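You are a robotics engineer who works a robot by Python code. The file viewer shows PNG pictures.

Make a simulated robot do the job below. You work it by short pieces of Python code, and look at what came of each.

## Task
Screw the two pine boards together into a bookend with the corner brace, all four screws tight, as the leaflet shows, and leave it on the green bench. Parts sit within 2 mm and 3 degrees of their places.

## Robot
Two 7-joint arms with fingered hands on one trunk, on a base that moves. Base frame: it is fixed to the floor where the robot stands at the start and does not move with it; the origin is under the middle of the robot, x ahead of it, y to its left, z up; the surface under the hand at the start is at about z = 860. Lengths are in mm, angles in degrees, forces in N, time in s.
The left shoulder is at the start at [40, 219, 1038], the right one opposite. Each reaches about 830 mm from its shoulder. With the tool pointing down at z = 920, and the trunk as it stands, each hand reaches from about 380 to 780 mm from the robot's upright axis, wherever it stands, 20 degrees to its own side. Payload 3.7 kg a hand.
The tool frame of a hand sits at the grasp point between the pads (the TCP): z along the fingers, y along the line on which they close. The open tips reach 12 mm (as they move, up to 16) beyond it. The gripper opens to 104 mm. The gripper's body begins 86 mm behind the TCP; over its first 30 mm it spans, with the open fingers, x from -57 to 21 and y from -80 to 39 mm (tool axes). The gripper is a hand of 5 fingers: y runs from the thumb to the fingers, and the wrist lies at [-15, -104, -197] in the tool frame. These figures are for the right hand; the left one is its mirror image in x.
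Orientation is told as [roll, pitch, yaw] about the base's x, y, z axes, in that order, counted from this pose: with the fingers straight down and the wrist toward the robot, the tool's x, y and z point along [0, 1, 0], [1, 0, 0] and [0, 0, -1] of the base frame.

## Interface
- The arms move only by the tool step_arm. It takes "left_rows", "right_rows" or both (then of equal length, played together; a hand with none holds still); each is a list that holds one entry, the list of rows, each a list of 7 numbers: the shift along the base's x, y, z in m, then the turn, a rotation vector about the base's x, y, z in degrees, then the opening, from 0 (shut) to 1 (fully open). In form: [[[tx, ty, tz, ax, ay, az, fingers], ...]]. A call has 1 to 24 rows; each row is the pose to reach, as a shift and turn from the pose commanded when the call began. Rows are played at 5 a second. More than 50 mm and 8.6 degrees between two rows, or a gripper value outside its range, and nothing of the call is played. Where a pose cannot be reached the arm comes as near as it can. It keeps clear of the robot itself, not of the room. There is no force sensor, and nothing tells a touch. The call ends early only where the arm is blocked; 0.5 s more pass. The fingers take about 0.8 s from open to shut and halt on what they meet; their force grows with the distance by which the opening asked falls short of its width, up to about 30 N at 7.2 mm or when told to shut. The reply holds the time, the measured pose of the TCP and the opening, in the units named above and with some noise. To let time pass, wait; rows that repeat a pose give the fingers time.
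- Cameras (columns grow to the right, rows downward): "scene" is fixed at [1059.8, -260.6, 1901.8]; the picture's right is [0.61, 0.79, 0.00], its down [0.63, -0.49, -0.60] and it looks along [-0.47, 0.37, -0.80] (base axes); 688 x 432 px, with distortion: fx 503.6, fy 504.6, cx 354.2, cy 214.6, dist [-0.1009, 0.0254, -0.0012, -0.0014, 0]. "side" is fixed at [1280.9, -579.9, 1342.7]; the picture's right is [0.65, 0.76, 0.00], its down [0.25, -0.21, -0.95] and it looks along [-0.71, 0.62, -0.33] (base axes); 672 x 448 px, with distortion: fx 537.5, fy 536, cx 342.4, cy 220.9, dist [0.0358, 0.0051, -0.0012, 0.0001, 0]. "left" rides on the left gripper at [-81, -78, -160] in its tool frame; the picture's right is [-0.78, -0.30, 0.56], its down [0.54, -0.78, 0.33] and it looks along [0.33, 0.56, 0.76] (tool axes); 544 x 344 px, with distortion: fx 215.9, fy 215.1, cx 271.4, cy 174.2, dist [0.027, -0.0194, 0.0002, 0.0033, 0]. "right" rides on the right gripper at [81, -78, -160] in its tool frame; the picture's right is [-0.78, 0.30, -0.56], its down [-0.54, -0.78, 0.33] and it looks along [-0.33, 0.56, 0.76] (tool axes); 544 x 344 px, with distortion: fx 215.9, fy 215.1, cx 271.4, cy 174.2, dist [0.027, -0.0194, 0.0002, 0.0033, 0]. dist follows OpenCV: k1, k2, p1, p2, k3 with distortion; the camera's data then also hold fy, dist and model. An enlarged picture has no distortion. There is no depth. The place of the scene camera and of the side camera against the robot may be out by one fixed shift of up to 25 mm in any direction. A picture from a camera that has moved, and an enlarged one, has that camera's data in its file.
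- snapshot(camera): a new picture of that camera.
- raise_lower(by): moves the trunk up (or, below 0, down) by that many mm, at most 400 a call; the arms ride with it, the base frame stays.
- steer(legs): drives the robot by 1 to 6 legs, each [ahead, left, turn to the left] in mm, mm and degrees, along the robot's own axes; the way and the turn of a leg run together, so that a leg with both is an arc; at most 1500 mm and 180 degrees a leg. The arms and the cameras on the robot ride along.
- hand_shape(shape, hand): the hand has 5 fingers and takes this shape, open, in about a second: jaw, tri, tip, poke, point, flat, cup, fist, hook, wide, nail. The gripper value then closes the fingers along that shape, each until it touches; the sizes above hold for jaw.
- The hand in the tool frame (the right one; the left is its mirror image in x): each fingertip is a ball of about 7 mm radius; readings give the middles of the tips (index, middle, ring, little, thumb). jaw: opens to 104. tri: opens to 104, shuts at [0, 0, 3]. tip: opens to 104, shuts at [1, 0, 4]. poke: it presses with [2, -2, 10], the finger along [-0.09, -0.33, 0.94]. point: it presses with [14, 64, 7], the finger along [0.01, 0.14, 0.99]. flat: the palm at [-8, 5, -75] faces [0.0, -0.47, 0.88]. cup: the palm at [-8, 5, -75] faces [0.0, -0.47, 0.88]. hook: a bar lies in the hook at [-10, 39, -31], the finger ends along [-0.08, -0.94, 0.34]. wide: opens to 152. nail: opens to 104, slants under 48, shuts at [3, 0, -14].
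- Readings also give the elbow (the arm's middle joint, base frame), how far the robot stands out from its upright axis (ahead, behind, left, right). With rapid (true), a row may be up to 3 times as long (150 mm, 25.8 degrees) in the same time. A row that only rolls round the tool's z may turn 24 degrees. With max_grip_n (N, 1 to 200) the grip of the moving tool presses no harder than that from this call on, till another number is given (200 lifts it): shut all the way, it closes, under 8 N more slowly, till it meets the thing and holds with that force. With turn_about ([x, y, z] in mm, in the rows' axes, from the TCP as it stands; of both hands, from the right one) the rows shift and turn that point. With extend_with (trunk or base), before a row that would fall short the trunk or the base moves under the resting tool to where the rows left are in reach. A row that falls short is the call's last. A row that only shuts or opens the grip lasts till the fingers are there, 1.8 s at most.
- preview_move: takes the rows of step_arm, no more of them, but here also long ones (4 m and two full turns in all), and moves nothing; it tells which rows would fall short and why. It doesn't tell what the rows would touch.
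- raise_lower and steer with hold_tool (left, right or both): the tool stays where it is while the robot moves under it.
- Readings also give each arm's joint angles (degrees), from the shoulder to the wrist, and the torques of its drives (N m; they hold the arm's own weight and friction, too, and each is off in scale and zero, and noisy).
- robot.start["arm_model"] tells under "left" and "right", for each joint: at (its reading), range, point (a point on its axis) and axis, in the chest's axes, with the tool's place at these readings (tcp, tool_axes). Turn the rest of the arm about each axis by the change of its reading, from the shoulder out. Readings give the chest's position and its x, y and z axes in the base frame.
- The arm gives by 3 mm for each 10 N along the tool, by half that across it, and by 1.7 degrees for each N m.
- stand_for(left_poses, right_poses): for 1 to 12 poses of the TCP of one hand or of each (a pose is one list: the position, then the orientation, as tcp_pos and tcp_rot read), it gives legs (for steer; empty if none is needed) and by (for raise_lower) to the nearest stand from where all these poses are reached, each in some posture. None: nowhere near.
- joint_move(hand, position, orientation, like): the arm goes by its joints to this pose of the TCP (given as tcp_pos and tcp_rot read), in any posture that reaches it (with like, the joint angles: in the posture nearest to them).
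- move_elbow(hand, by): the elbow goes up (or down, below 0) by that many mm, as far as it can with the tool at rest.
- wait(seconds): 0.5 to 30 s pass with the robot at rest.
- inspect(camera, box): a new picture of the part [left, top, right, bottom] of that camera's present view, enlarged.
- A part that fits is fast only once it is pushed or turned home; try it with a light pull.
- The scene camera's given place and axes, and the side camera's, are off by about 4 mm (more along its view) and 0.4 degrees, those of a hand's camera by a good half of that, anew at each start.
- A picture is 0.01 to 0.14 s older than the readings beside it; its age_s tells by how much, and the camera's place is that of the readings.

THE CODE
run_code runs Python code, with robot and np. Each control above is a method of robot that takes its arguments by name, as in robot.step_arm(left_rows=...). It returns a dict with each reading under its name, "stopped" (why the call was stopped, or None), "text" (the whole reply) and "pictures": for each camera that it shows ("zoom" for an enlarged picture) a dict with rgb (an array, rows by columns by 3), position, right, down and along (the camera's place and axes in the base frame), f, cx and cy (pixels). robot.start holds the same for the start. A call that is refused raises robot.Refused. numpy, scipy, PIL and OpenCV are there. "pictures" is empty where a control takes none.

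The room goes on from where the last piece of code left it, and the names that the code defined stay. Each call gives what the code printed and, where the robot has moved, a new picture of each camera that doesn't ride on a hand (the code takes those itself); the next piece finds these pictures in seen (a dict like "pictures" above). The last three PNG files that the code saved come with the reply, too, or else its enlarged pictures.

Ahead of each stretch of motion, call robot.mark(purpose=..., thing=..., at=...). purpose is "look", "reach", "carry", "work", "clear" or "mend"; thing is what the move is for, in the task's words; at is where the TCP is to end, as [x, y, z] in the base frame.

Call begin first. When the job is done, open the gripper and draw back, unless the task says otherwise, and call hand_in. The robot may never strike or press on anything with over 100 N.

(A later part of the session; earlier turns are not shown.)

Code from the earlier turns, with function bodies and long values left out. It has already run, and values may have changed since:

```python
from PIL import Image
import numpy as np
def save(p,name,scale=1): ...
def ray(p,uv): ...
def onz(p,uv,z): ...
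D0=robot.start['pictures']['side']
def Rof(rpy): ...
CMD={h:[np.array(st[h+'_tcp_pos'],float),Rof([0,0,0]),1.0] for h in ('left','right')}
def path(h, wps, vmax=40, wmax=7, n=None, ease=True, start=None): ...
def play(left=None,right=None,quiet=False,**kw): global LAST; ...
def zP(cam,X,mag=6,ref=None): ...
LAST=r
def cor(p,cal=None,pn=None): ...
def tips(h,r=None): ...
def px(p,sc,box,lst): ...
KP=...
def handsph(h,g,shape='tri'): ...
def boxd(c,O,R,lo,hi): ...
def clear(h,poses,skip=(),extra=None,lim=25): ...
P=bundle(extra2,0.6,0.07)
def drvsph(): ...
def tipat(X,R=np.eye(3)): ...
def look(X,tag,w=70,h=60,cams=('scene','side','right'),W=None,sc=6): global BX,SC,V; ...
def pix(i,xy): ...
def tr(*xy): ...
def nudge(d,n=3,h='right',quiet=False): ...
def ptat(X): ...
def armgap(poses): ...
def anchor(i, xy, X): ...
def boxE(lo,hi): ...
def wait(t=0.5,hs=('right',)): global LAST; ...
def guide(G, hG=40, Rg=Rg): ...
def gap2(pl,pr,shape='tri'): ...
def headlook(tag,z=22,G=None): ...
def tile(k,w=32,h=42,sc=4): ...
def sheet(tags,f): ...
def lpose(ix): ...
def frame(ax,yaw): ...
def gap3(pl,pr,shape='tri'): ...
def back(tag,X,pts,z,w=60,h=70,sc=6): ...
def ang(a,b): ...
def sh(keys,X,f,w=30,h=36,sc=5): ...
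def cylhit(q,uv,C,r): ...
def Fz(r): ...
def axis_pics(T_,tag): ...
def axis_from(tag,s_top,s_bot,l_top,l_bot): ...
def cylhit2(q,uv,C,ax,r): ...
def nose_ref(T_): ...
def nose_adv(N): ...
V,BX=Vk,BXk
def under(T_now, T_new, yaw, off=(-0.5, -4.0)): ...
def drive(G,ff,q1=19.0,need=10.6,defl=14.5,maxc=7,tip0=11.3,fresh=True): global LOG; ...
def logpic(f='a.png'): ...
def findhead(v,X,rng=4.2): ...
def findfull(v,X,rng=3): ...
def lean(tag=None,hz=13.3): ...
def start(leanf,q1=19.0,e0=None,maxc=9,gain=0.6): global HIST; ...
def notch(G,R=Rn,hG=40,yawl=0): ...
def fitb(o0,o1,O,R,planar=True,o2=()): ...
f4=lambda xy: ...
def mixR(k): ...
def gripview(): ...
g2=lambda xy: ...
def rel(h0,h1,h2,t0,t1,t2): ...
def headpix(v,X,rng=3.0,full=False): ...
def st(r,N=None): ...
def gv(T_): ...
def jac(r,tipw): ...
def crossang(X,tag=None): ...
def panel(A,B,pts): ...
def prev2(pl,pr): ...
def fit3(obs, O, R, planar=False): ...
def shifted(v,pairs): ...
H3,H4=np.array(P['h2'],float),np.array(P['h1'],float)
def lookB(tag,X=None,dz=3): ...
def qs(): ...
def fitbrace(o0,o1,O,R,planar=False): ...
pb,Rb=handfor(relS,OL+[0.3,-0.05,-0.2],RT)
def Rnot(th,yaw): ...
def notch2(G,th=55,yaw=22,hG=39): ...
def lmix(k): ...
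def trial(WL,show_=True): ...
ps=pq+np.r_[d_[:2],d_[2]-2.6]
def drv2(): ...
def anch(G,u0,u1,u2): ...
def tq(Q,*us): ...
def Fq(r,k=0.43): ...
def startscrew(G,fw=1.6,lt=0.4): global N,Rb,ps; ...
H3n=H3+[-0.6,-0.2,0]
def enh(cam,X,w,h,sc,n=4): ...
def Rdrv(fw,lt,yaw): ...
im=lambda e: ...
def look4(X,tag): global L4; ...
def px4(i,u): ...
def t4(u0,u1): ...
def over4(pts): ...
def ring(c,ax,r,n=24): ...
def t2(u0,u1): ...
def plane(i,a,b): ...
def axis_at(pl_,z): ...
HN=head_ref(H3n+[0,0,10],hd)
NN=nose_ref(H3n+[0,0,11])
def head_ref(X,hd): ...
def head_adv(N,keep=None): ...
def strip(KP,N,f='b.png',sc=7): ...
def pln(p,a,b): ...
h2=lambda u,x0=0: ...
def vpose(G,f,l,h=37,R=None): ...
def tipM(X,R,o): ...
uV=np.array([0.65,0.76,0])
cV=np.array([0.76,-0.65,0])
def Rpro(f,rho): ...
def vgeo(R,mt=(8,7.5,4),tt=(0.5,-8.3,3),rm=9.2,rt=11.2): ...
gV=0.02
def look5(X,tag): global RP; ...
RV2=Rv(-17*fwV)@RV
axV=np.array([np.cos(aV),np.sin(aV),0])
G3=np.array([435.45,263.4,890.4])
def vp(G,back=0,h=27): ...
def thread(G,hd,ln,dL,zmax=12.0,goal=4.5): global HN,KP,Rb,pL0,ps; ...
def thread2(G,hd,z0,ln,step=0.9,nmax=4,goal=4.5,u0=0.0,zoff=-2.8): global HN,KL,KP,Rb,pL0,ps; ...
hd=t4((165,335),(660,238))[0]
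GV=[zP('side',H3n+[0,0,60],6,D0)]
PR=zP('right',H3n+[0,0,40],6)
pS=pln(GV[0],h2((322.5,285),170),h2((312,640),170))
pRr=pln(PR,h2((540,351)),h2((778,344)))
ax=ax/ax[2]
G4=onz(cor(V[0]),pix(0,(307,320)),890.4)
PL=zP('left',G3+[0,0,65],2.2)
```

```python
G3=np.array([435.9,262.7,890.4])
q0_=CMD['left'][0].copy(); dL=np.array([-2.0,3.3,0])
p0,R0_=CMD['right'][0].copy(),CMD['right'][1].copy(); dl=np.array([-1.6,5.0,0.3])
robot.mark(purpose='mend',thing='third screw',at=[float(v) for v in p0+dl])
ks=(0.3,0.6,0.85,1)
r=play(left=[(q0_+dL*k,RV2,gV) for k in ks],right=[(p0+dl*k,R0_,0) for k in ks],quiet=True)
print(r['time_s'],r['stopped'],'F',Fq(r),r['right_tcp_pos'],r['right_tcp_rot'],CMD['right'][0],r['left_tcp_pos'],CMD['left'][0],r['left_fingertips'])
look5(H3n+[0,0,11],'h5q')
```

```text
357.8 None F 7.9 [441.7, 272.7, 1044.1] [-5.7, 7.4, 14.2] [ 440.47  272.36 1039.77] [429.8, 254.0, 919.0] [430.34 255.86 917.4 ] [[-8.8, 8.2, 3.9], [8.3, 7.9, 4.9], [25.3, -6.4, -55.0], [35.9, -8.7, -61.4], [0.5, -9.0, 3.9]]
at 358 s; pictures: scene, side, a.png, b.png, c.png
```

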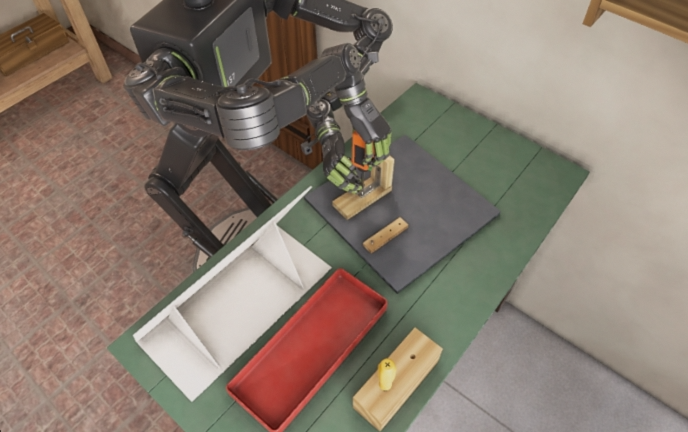

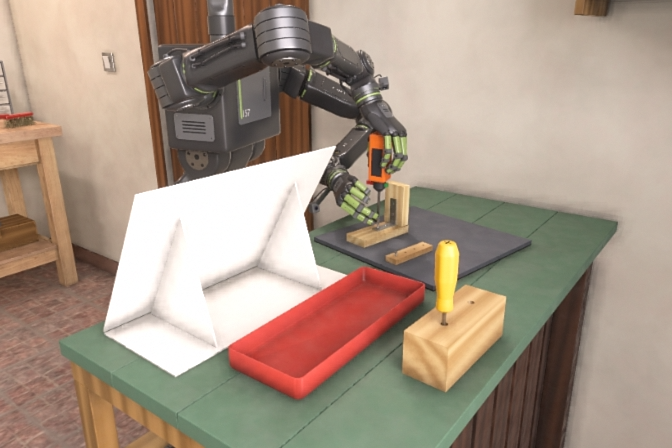

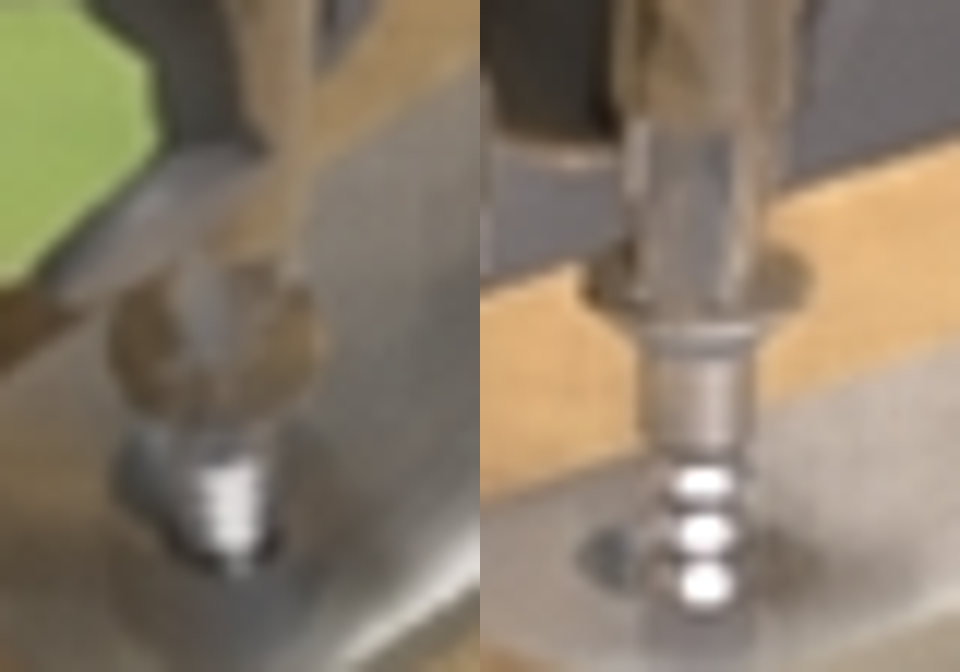

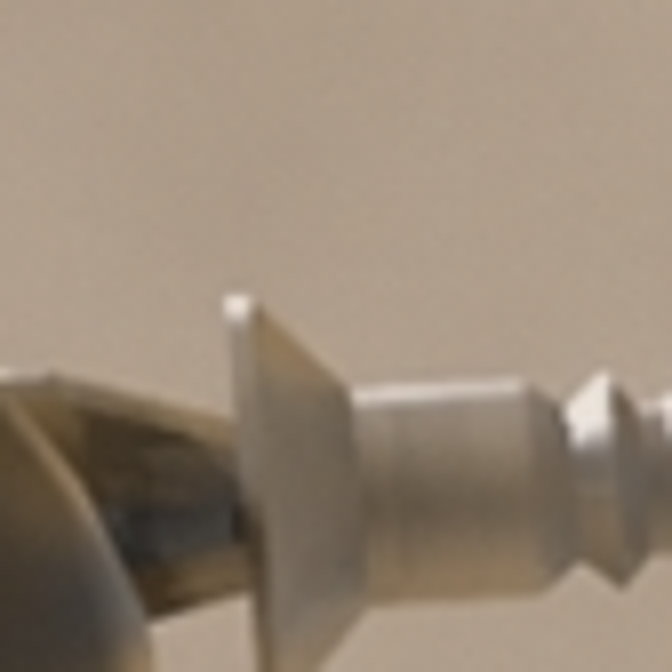

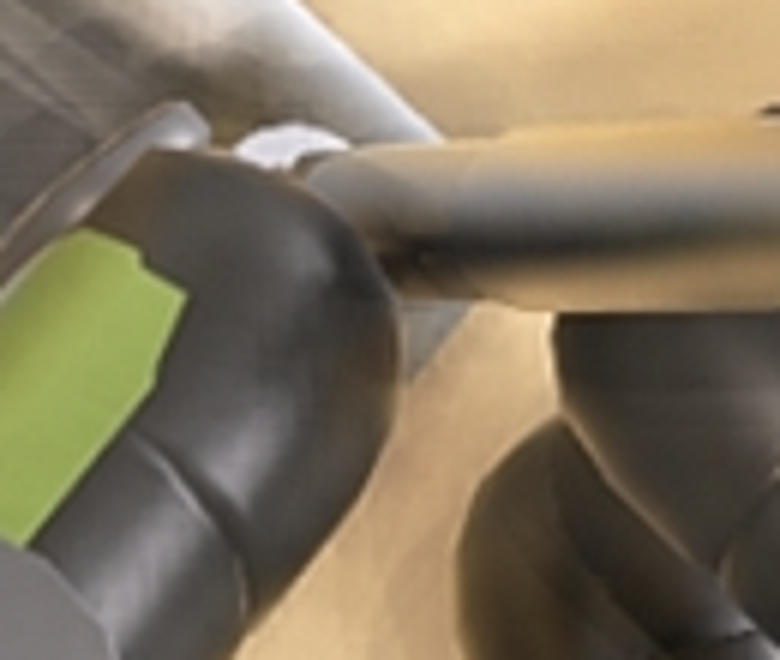

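```python
hd=t4((217,340),(696,283))[0]; print(hd-G3)
def thread3(G,hd,zmax,ln,dL,z0=0.0,goal=4.5):
    global HN,KP,ps,Rb,pL0,NN
    HN=head_ref(G+[0,0,10],hd); KP=[]
    ps,Rb=CMD['right'][0].copy(),CMD['right'][1].copy(); pL0,RL0=CMD['left'][0].copy(),CMD['left'][1].copy()
    ln=np.array(ln,float); dL=np.array(dL,float)
    Rr=lambda z,k=1:(ps+k*ln+[0,0,-z],Rb,0); Ll=lambda s:(pL0+s*dL,RL0,gV)
    r=play(right=[Rr(zmax*0.85,0.9),Rr(zmax),Rr(zmax+0.5)],left=[Ll(1),Ll(1),Ll(1)],quiet=True)
    z=zmax+0.5; ok=False; adv=0
    for k in range(3):
        du,dz,sc=head_adv(HN,KP); print(r['time_s'],'F',Fq(r),'du,dz,score',du,dz,sc,'z',z,r['right_tcp_pos'],r['right_tcp_rot'],r['left_tcp_pos'])
        if sc>0.75 and abs(du)<1.0:
            if dz>1.5:
                ok=True; adv=dz
                if dz>=goal-2: break
                z+=0.8
            elif k<2: z+=1.5
            else: break
            r=play(right=[Rr(z)],quiet=True)
        else: break
    zz=z0+(adv+1.0 if ok else -2.2)
    r=play(right=[Rr((z+zz)/2-1,0.5),Rr(zz,0.2)],quiet=True)
    print(r['time_s'],'F',Fq(r),head_adv(HN,KP),ok)
    return ok
robot.mark(purpose='work',thing='third screw',at=[float(v) for v in CMD['right'][0]+[0,0,-5]])
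ok=thread3(H3n,hd,9.0,(0.6,-3.7,0),(0,-1.4,0),z0=-1.0)
look5(H3n+[0,0,8],'h5r'); strip(KP,HN)
```

```text
[ 1.82 -1.95 14.36]
359.2 F 19.9 du,dz,score 0.22 0.99 0.85 z 9.5 [441.4, 271.7, 1041.1] [-5.0, 7.6, 14.5] [429.1, 254.5, 917.9]
360.4 F 17.0 du,dz,score 0.12 4.19 0.78 z 11.0 [440.1, 272.7, 1037.1] [-5.1, 7.6, 14.6] [429.2, 255.0, 917.9]
361.5 F 3.3 (0.12, 5.09, 0.75) True
at 362 s; pictures: scene, side, a.png, c.png, b.png
```

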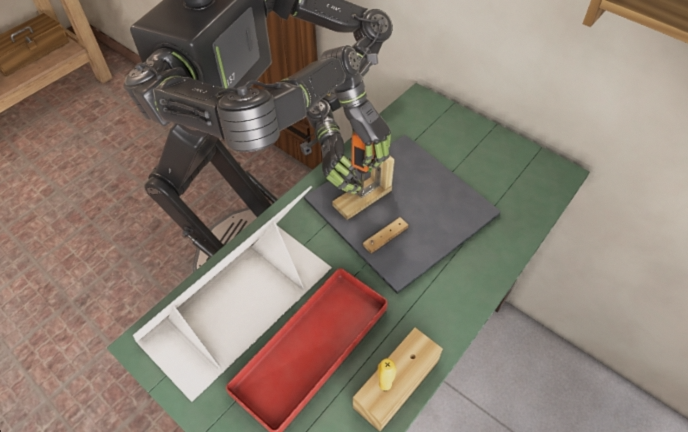

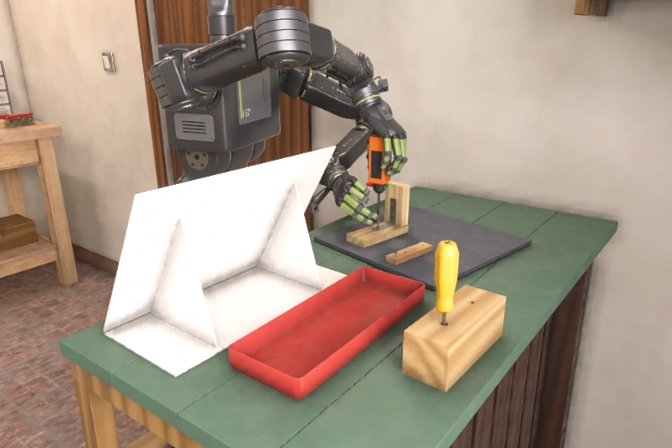

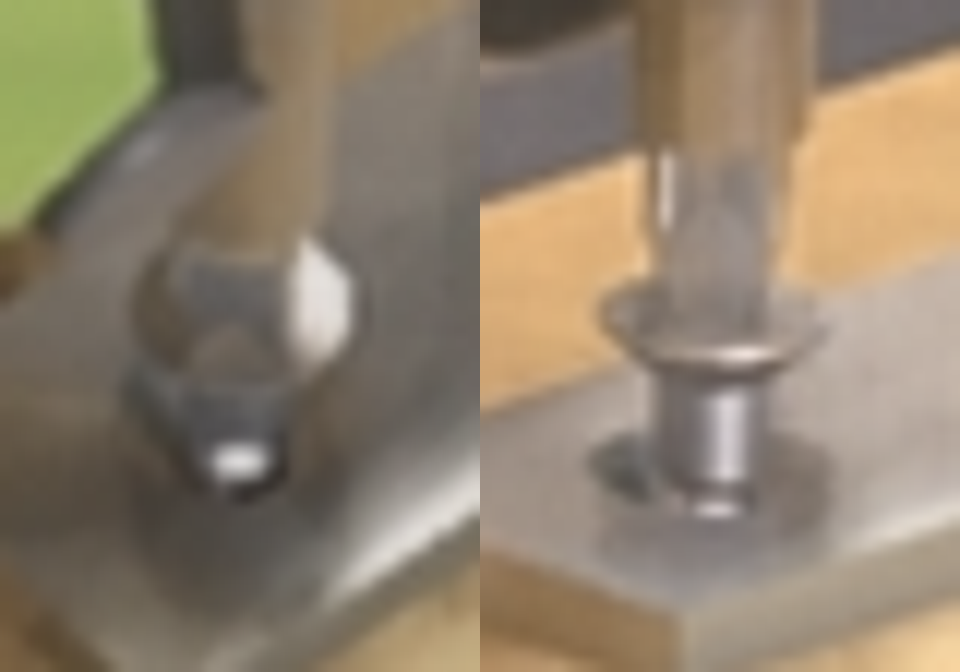

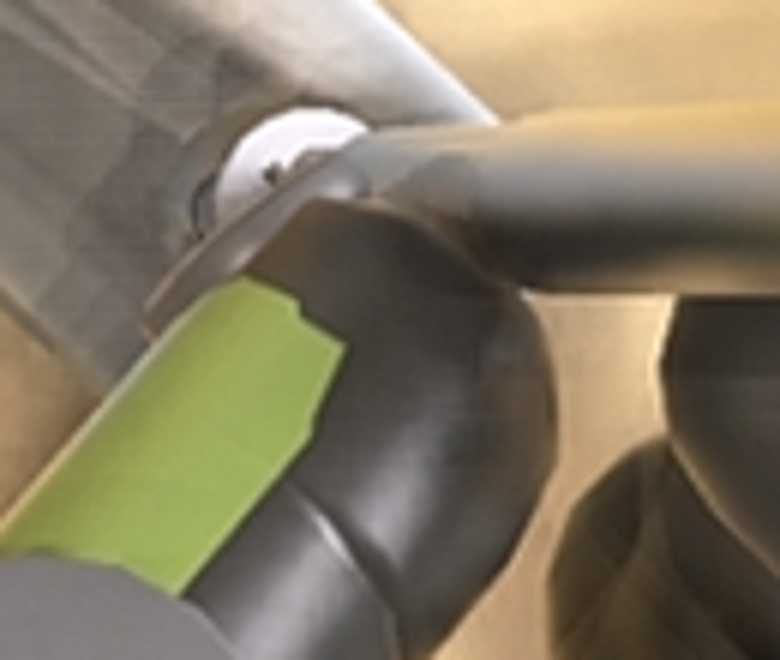

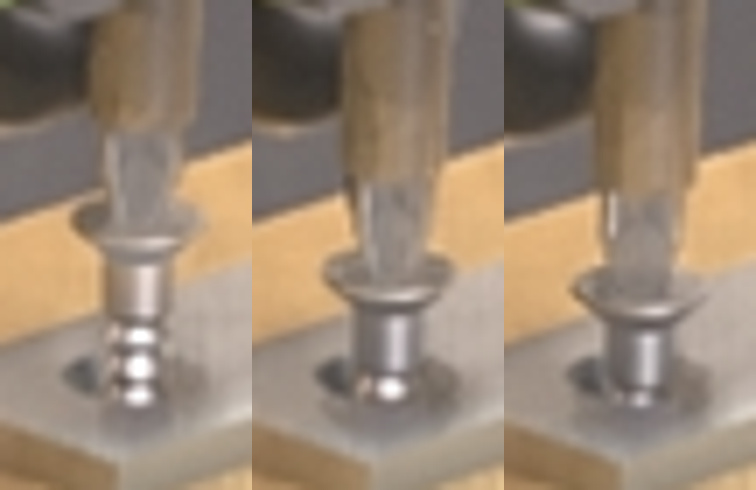

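```python
hd=t4((243,305),(715,322))[0]; an=t4((240,420),(710,468))[0]; print('head',hd,'an',an)
p=zP('side',G3+[0,10,35],5,D0); save(p,'c.png',1.7)
look(G4+[0,0,3],'h5s',w=25,h=20,cams=('scene','right'),sc=12)
print(LAST['right_tcp_pos'],LAST['right_tcp_rot'],CMD['right'][0],LAST['right_fingertips'])
```

```text
head [434.72 264.31 898.45] an [435.78 263.3  893.82]
[438.7, 274.0, 1037.7] [-5.3, 7.7, 14.5] [ 440.59  271.62 1035.58] [[6.8, 23.4, 4.2], [-10.7, 25.9, 4.0], [-28.7, 28.3, -1.6], [-42.7, 20.8, -11.9], [-7.2, -27.0, 3.4]]
at 362 s; pictures: c.png, a.png, b.png
```

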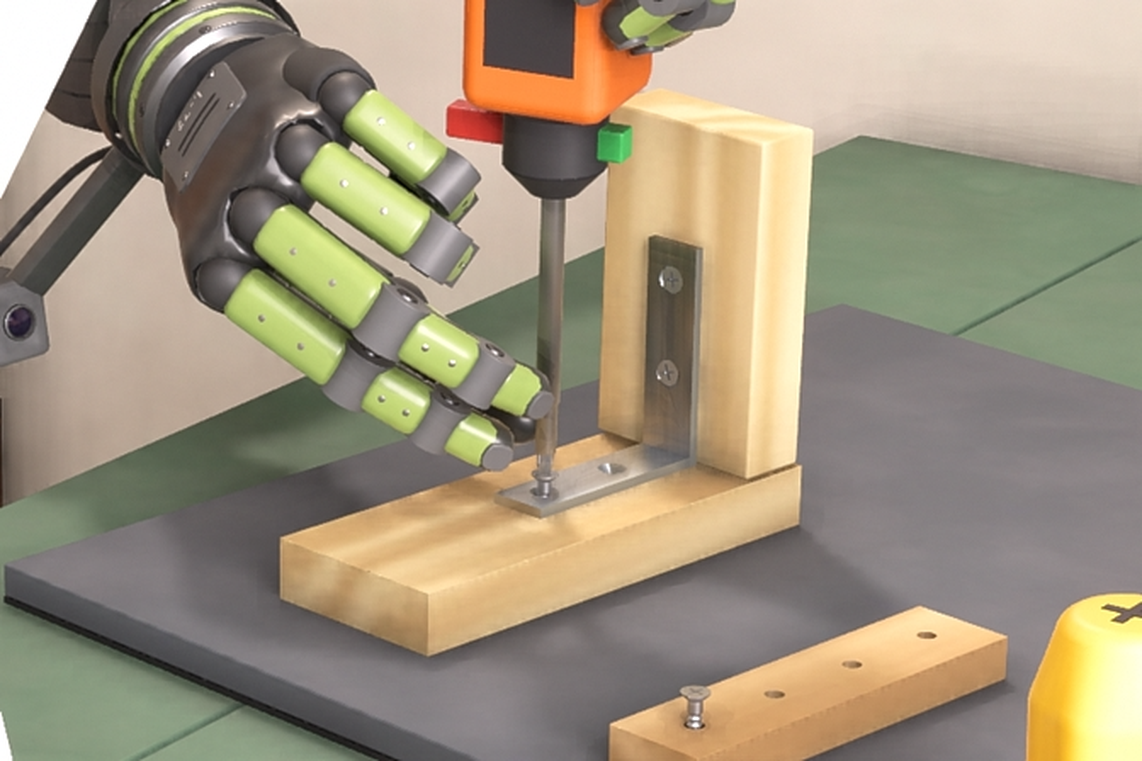

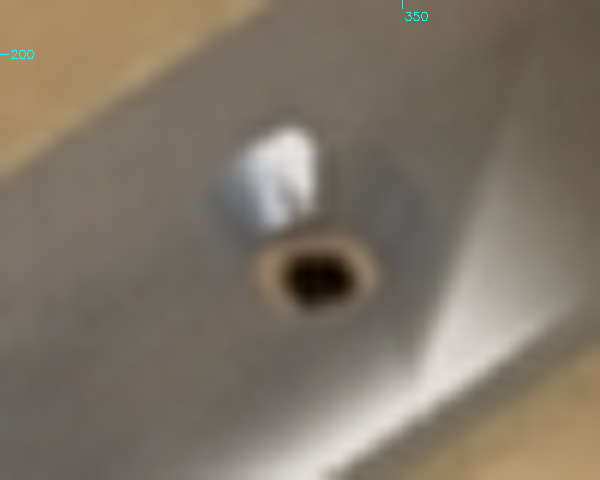

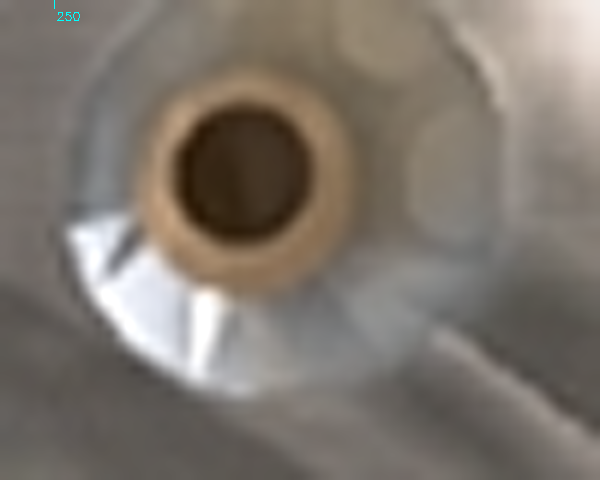

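```python
G4=onz(cor(V[0]),pix(0,(318,279)),890.4); G3=G4-(H4-H3); print('G4',G4,'G3',G3)
pm=np.array(LAST['right_tcp_pos']); Rm=Rof(LAST['right_tcp_rot'])
tipm=np.array([G3[0],G3[1],896.4])
axd=np.array([np.radians(1.0),np.radians(-1.0),1.0]); axd/=np.linalg.norm(axd)
relM=(Rm.T@(tipm-pm), Rm.T@frame(axd,32)); relD=relM; print(relM[0])
def Rd(tx,ty,yaw): 
    a=np.array([np.tan(np.radians(tx)),np.tan(np.radians(ty)),1.0]); return frame(a/np.linalg.norm(a),yaw)
offR=np.array([-0.5,1.0,1.5])
S4=np.array([565.9,189.65,894.0]); print(P['s4'])
p0,R0_=CMD['right'][0].copy(),CMD['right'][1].copy()
wp=[(p0+[0.8,0,7],R0_,0),(p0+[6,-2,22],R0_,0),(*tipM(np.array([500,228,926.]),Rd(0.5,-0.5,31),offR),0),(*tipM(S4+[0,0,6],Rd(0,0,30),offR),0)]
rowsR=path('right',wp,vmax=30,wmax=6)
q0_=CMD['left'][0].copy()
rowsL=path('left',[(q0_-6*axV+[0,0,1],RV2,gV),(q0_-8*axV+[0,8,4],RV2,gV),(vp(G4,8)+[0,0,0],RV2,gV)],n=len(rowsR))
print(len(rowsR)); clear('left',rowsL,lim=20); clear('right',rowsR[1:],extra=drv2(),lim=30); prev2(rowsL,rowsR)
for (pl_,Rl_,g_),(pr_,Rr_,_) in zip(rowsL,rowsR): print(pl_-q0_, pr_+Rr_@relM[0]+offR)
```

```text
G4 [433.94 291.93 890.4 ] G3 [435.2  263.91 890.44]
[  4.15  13.08 141.04]
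[565.87 189.65 893.32]
8
clearance left {'table': (17.5, 0, [-81.0, -78.0, -160.0]), 'long': (13.3, 7, [-8.0, 8.04, 4.0]), 'brace': (10.3, 7, [-8.0, 8.04, 4.0])}
clearance right {'long': (13.6, 0, [5.508714313986713, 14.533985984511952, 152.87081931783317]), 'brace': (10.4, 0, [5.508714313986713, 14.533985984511952, 152.87081931783317]), 'mat': (10.5, 6, [5.508714313986713, 14.533985984511952, 152.87081931783317]), 'strip': (-2.2, 5, [5.508714313986713, 14.533985984511952, 152.87081931783317]), 'table': (18.3, 6, [5.508714313986713, 14.533985984511952, 152.87081931783317])}
every row is in reach
left fingertips at the last pose, as now bent (base frame): [[424.0, 269.0, 911.0], [430.0, 276.0, 926.0], [377.0, 279.0, 961.0], [375.0, 284.0, 973.0], [419.0, 286.0, 914.0]]
right fingertips at the last pose, as now bent (base frame): [[587.0, 213.0, 1034.0], [594.0, 196.0, 1035.0], [600.0, 181.0, 1042.0], [598.0, 166.0, 1055.0], [542.0, 189.0, 1042.0]]
[-1.22 -2.02  0.08] [436.57 261.7  904.16]
[-3.31 -4.23  0.62] [445.79 257.84 919.71]
[-4.51 -3.39  2.01] [468.52 245.69 924.18]
[-5.2   1.42  3.96] [495.06 230.74 925.95]
[-6.26  6.78  3.81] [517.53 217.92 923.94]
[-7.55 13.44  2.88] [539.31 205.28 916.1 ]
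[-8.84 20.1   1.17] [557.47 194.63 905.77]
[-9.49 23.53  0.  ] [565.9  189.65 900.  ]
at 362 s; pictures: scene, side
```

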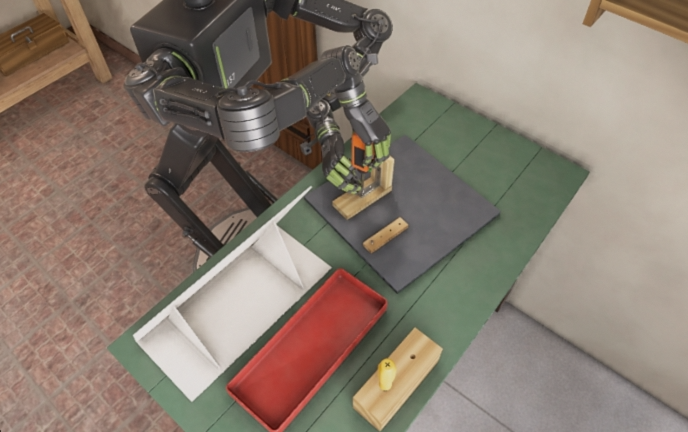

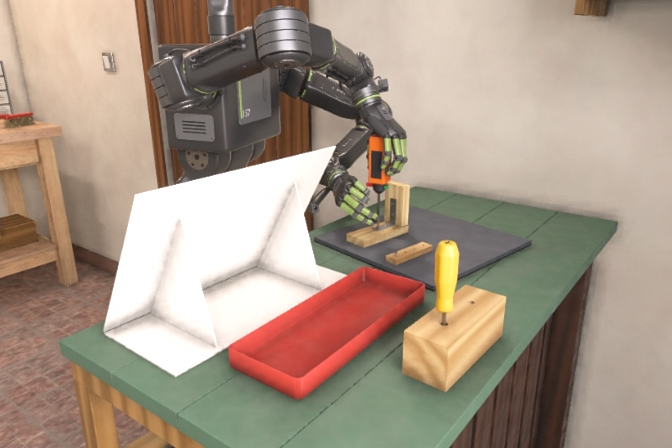

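```python
wp=[(p0+[1.0,0.3,7],R0_,0),(p0+[8,1,22],R0_,0),(*tipM(np.array([500,232,926.]),Rd(0.5,-0.5,31),offR),0),(*tipM(S4+[0,0,5],Rd(0,0,30),offR),0)]
rowsR=[(p0+[0.8,0.2,3.5],R0_,0)]+path('right',wp,vmax=28,wmax=6,start=(p0+[0.8,0.2,3.5],R0_,0))
rowsL=path('left',[(q0_-6*axV+[0,0,1],RV2,gV),(q0_-8*axV+[0,8,4],RV2,gV),(vp(G4,8),RV2,gV)],n=len(rowsR))
print([np.round(a+b@relM[0]+offR,0).tolist() for a,b,_ in rowsR])
robot.mark(purpose='reach',thing='fourth screw',at=[float(v) for v in rowsR[-1][0]])
r=play(left=rowsL,right=rowsR,quiet=True)
print(r['time_s'],r['stopped'],r['right_tcp_pos'],r['right_tcp_rot'],CMD['right'][0],r['left_tcp_pos'],CMD['left'][0],r['right_joint angles'])
look4(S4+[0,0,4],'p4a')
```

```text
[[436.0, 262.0, 899.0], [437.0, 262.0, 904.0], [448.0, 262.0, 920.0], [472.0, 250.0, 924.0], [497.0, 234.0, 926.0], [519.0, 220.0, 924.0], [540.0, 207.0, 915.0], [558.0, 195.0, 905.0], [566.0, 190.0, 899.0]]
363.8 None [568.0, 201.6, 1040.7] [-6.4, 7.1, 12.1] [ 567.87  201.16 1038.64] [419.0, 278.0, 917.6] [420.85 277.99 917.4 ] [108.7, 34.7, -109.9, 101.9, -107.8, 79.9, -96.9]
at 364 s; pictures: scene, side, a.png, b.png, c.png
```

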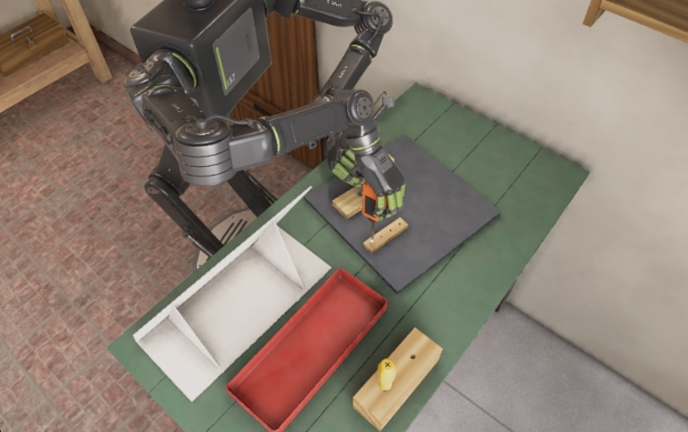

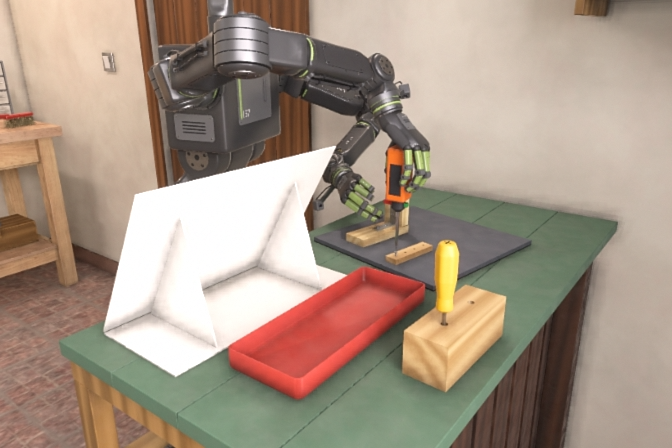

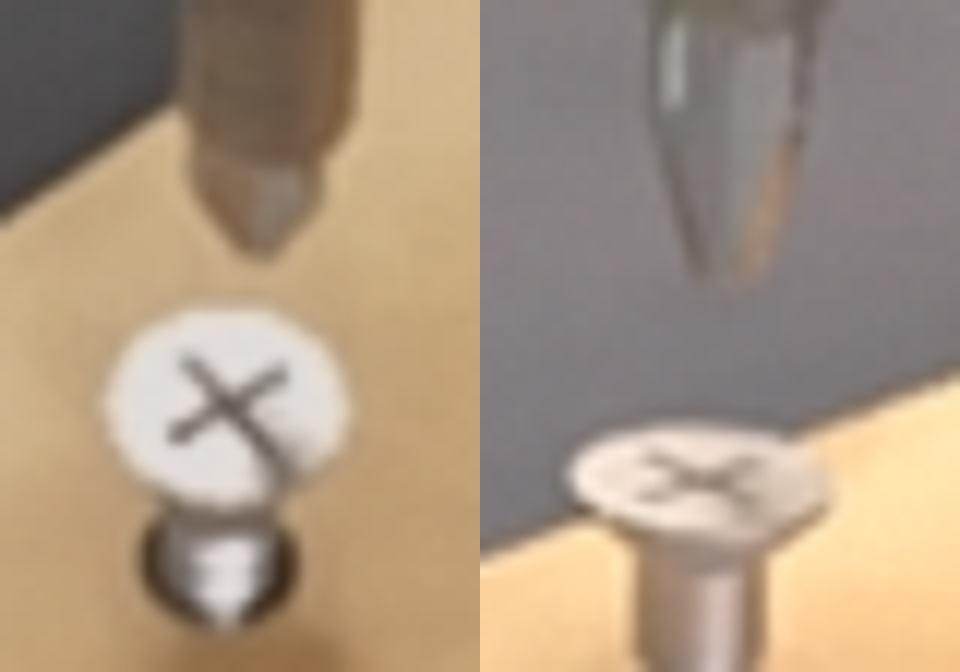

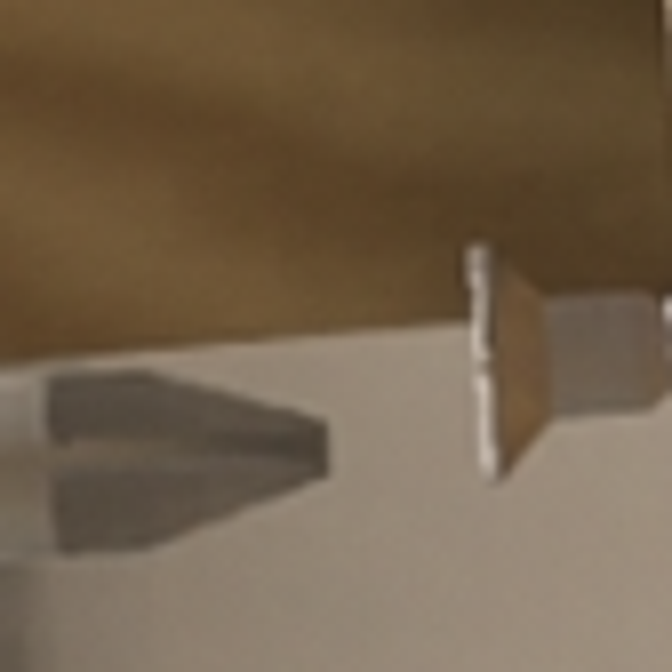

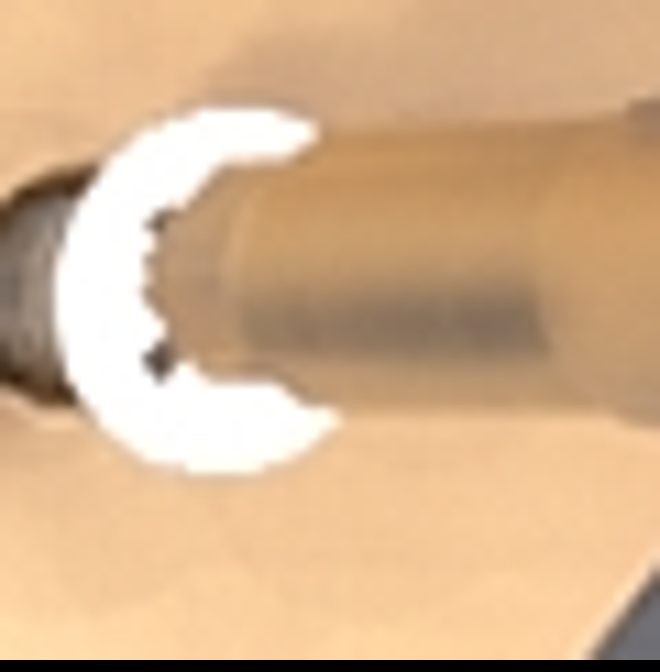

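```python
hd4=t4((228,405),(703,478))[0]; tp=t4((260,252),(727,287))[0]; print('head',hd4,'tip',tp,tp-hd4)
p=cor(L4[0][1])
for a,b in (((285,372),(172,437)),((185,357),(270,450))):
    d=onz(p,px4(0,a),hd4[2])-onz(p,px4(0,b),hd4[2]); print('cross az',np.degrees(np.arctan2(d[1],d[0]))%90)
for i in (0,1,2,3):
    v=hd4-cor(L4[i][1])['position']; print(L4[i][0],'view az',np.degrees(np.arctan2(v[1],v[0])).round(1),'el',np.degrees(np.arcsin(v[2]/np.linalg.norm(v))).round(1),np.linalg.norm(v).round(0))
pl=cor(L4[2][1]); 
def onplane(p,uv,X):
    o,d=ray(p,uv); n=X-o; n[2]=0; t=((X-o)@n)/(d@n); return o+t*d
dl_=onplane(pl,px4(2,(328,450)),hd4)-onplane(pl,px4(2,(478,362)),hd4); print('left cam tip-head',dl_)
pr=cor(L4[3][1])
d=onz(pr,px4(3,(155,220)),hd4[2])-onz(pr,px4(3,(222,290)),hd4[2]); print(np.degrees(np.arctan2(d[1],d[0]))%90)
GV=[zP('side',tp+[0,0,45],6,D0)]; Image.fromarray(GV[0]['rgb'][:,170:500]).resize((660,896),Image.BICUBIC).save('a.png')
e1=enh('side',tp+[0,0,4],14,18,16,n=6); e2=enh('left',tp+[0,0,4],26,18,16,n=6)
Image.fromarray(np.hstack([im(e1),im(e2)])).save('b.png')
PL=zP('left',tp+[0,0,40],4); save(PL,'c.png',2)
```

```text
head [565.15 189.48 893.66] tip [563.51 192.   898.52] [-1.64  2.51  4.86]
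cross az 86.4037307630392
cross az 88.41068591354227
scene view az 138.2 el -55.9 1200.0
side view az 133.1 el -22.4 1143.0
left view az -12.4 el -1.0 348.0
right view az -51.0 el -68.0 330.0
left cam tip-head [0.53 2.41 5.14]
87.2014651651215
at 364 s; pictures: a.png, b.png, c.png
```

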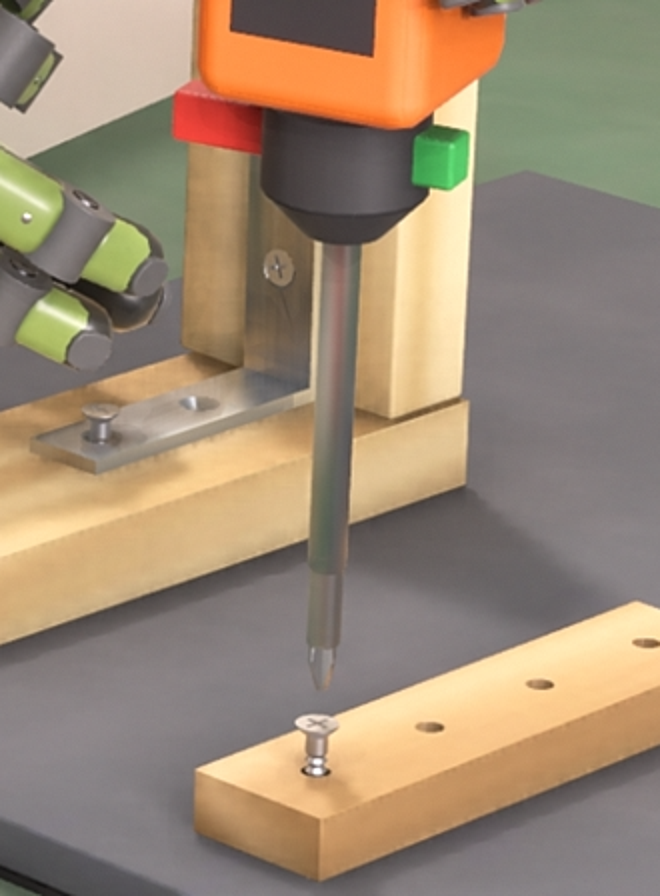

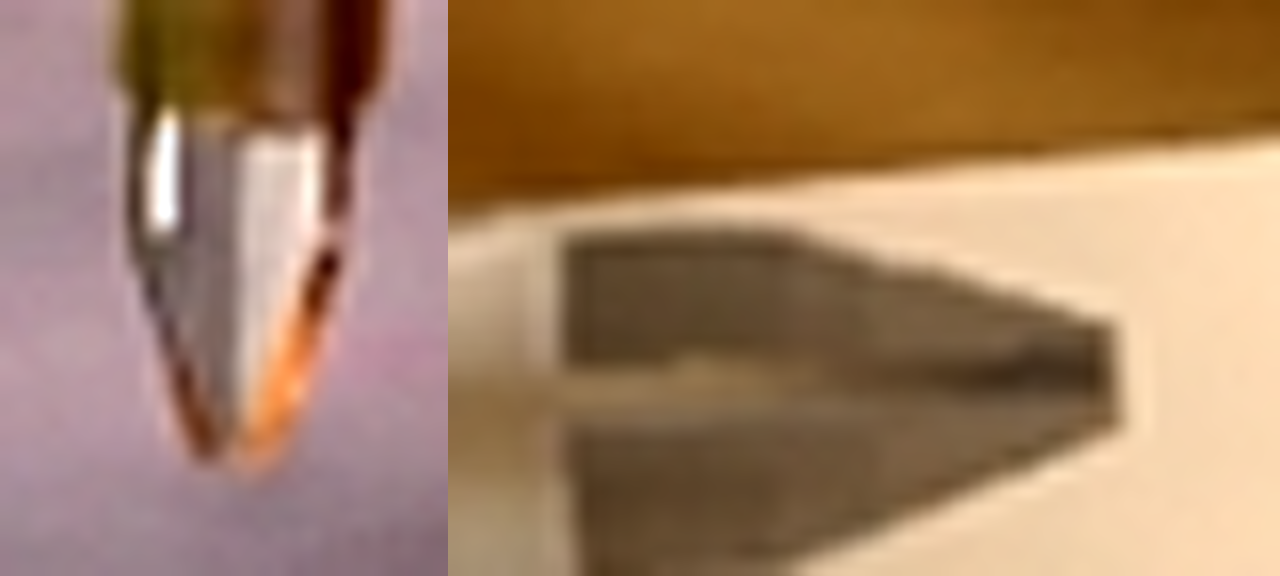

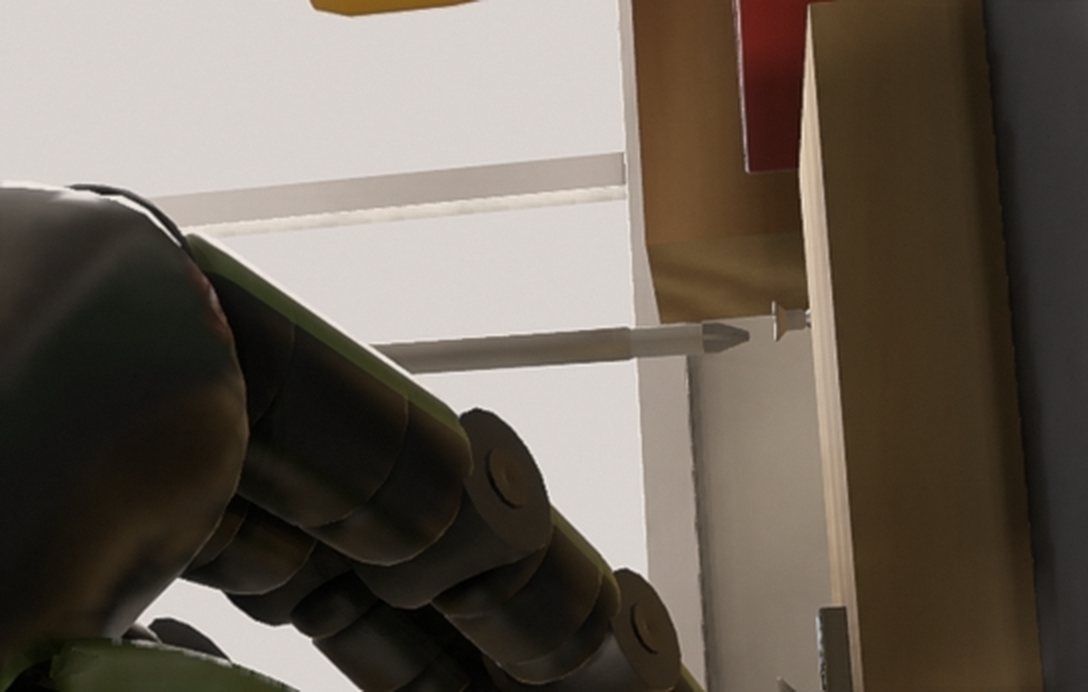

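```python
pS=pln(GV[0],h2((338,247),170),h2((322.5,680),170)); pLf=pln(PL,h2((420,357)),h2((745,336)))
ax=np.cross(pS[1],pLf[1]); ax=ax/ax[2]; print('axis deg x,y',np.degrees(ax[:2]))
pm=np.array(LAST['right_tcp_pos']); Rm=CMD['right'][1]; tp=hd4+[-1.8,2.8,5.0]
relM=(Rm.T@(tp-pm), Rm.T@frame(ax/np.linalg.norm(ax),30)); relD=relM; offR=pm-CMD['right'][0]; print(relM[0],offR)
tl=np.degrees(ax[:2]); tl2=tl*(0.5 if np.linalg.norm(tl)>2 else 1)
tgt=tipM(hd4+[0,0,1.6],Rd(tl2[0],tl2[1],31),offR)
rowsR=path('right',[(*tgt,0)],n=2); print(tgt[0]-CMD['right'][0])
robot.mark(purpose='reach',thing='fourth screw',at=[float(v) for v in tgt[0]])
r=play(right=rowsR,quiet=True)
print(r['time_s'],r['right_tcp_pos'],r['right_tcp_rot'],CMD['right'][0],r['right_joint torques'])
look4(S4+[0,0,4],'p4b')
```

```text
axis deg x,y [ 1.58 -1.53]
[  8.06  10.77 141.78] [0.13 0.44 2.06]
[-0.39 -0.89 -3.48]
364.4 [567.2, 201.1, 1035.8] [-7.2, 6.5, 13.3] [ 567.48  200.26 1035.16] [16.83, -0.59, 6.71, -1.1, -0.97, 0.11, 0.0]
at 364 s; pictures: scene, side, a.png, b.png, c.png
```

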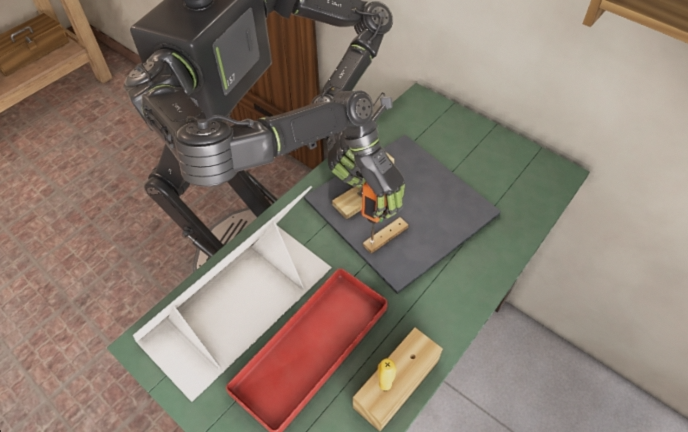

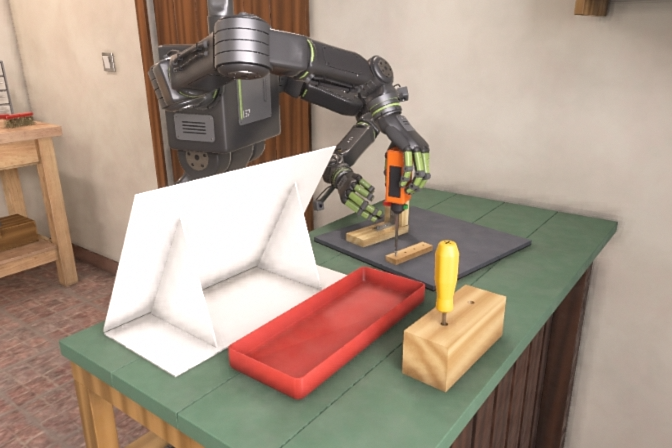

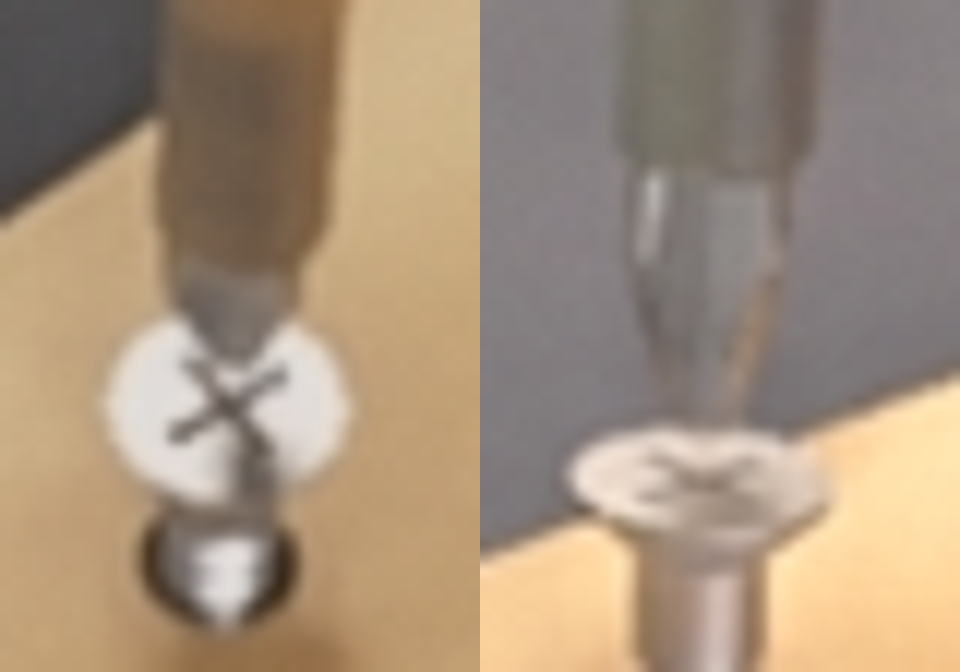

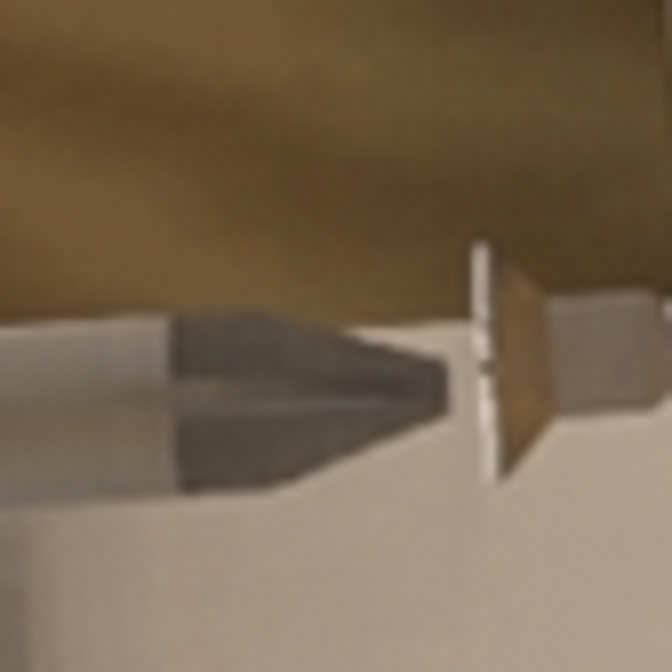

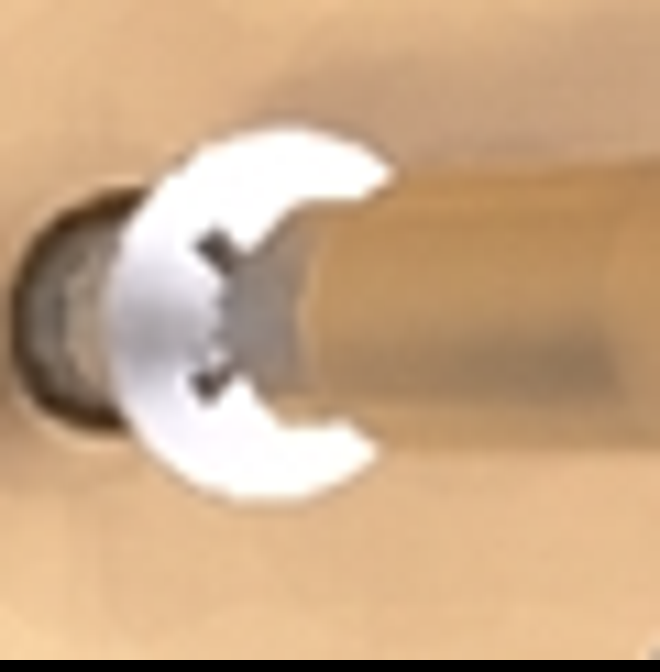

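```python
p0,R0_=CMD['right'][0].copy(),CMD['right'][1].copy()
robot.mark(purpose='reach',thing='fourth screw',at=[float(v) for v in p0+[0.8,-1.0,-3.8]])
r=play(right=[(p0+[0.8,-1.0,-0.3],R0_,0),(p0+[0.8,-1.0,-2.2],R0_,0),(p0+[0.8,-1.0,-3.8],R0_,0)],quiet=True)
print(r['time_s'],r['right_tcp_pos'],r['right_tcp_rot'],CMD['right'][0],r['right_joint torques'])
look4(S4+[0,0,4],'p4c')
```

```text
365.3 [566.9, 199.3, 1032.6] [-7.1, 6.6, 13.2] [ 568.28  199.26 1031.36] [16.68, -1.71, 6.34, -0.95, -0.83, 0.18, 0.0]
at 365 s; pictures: scene, side, a.png, b.png, c.png
```

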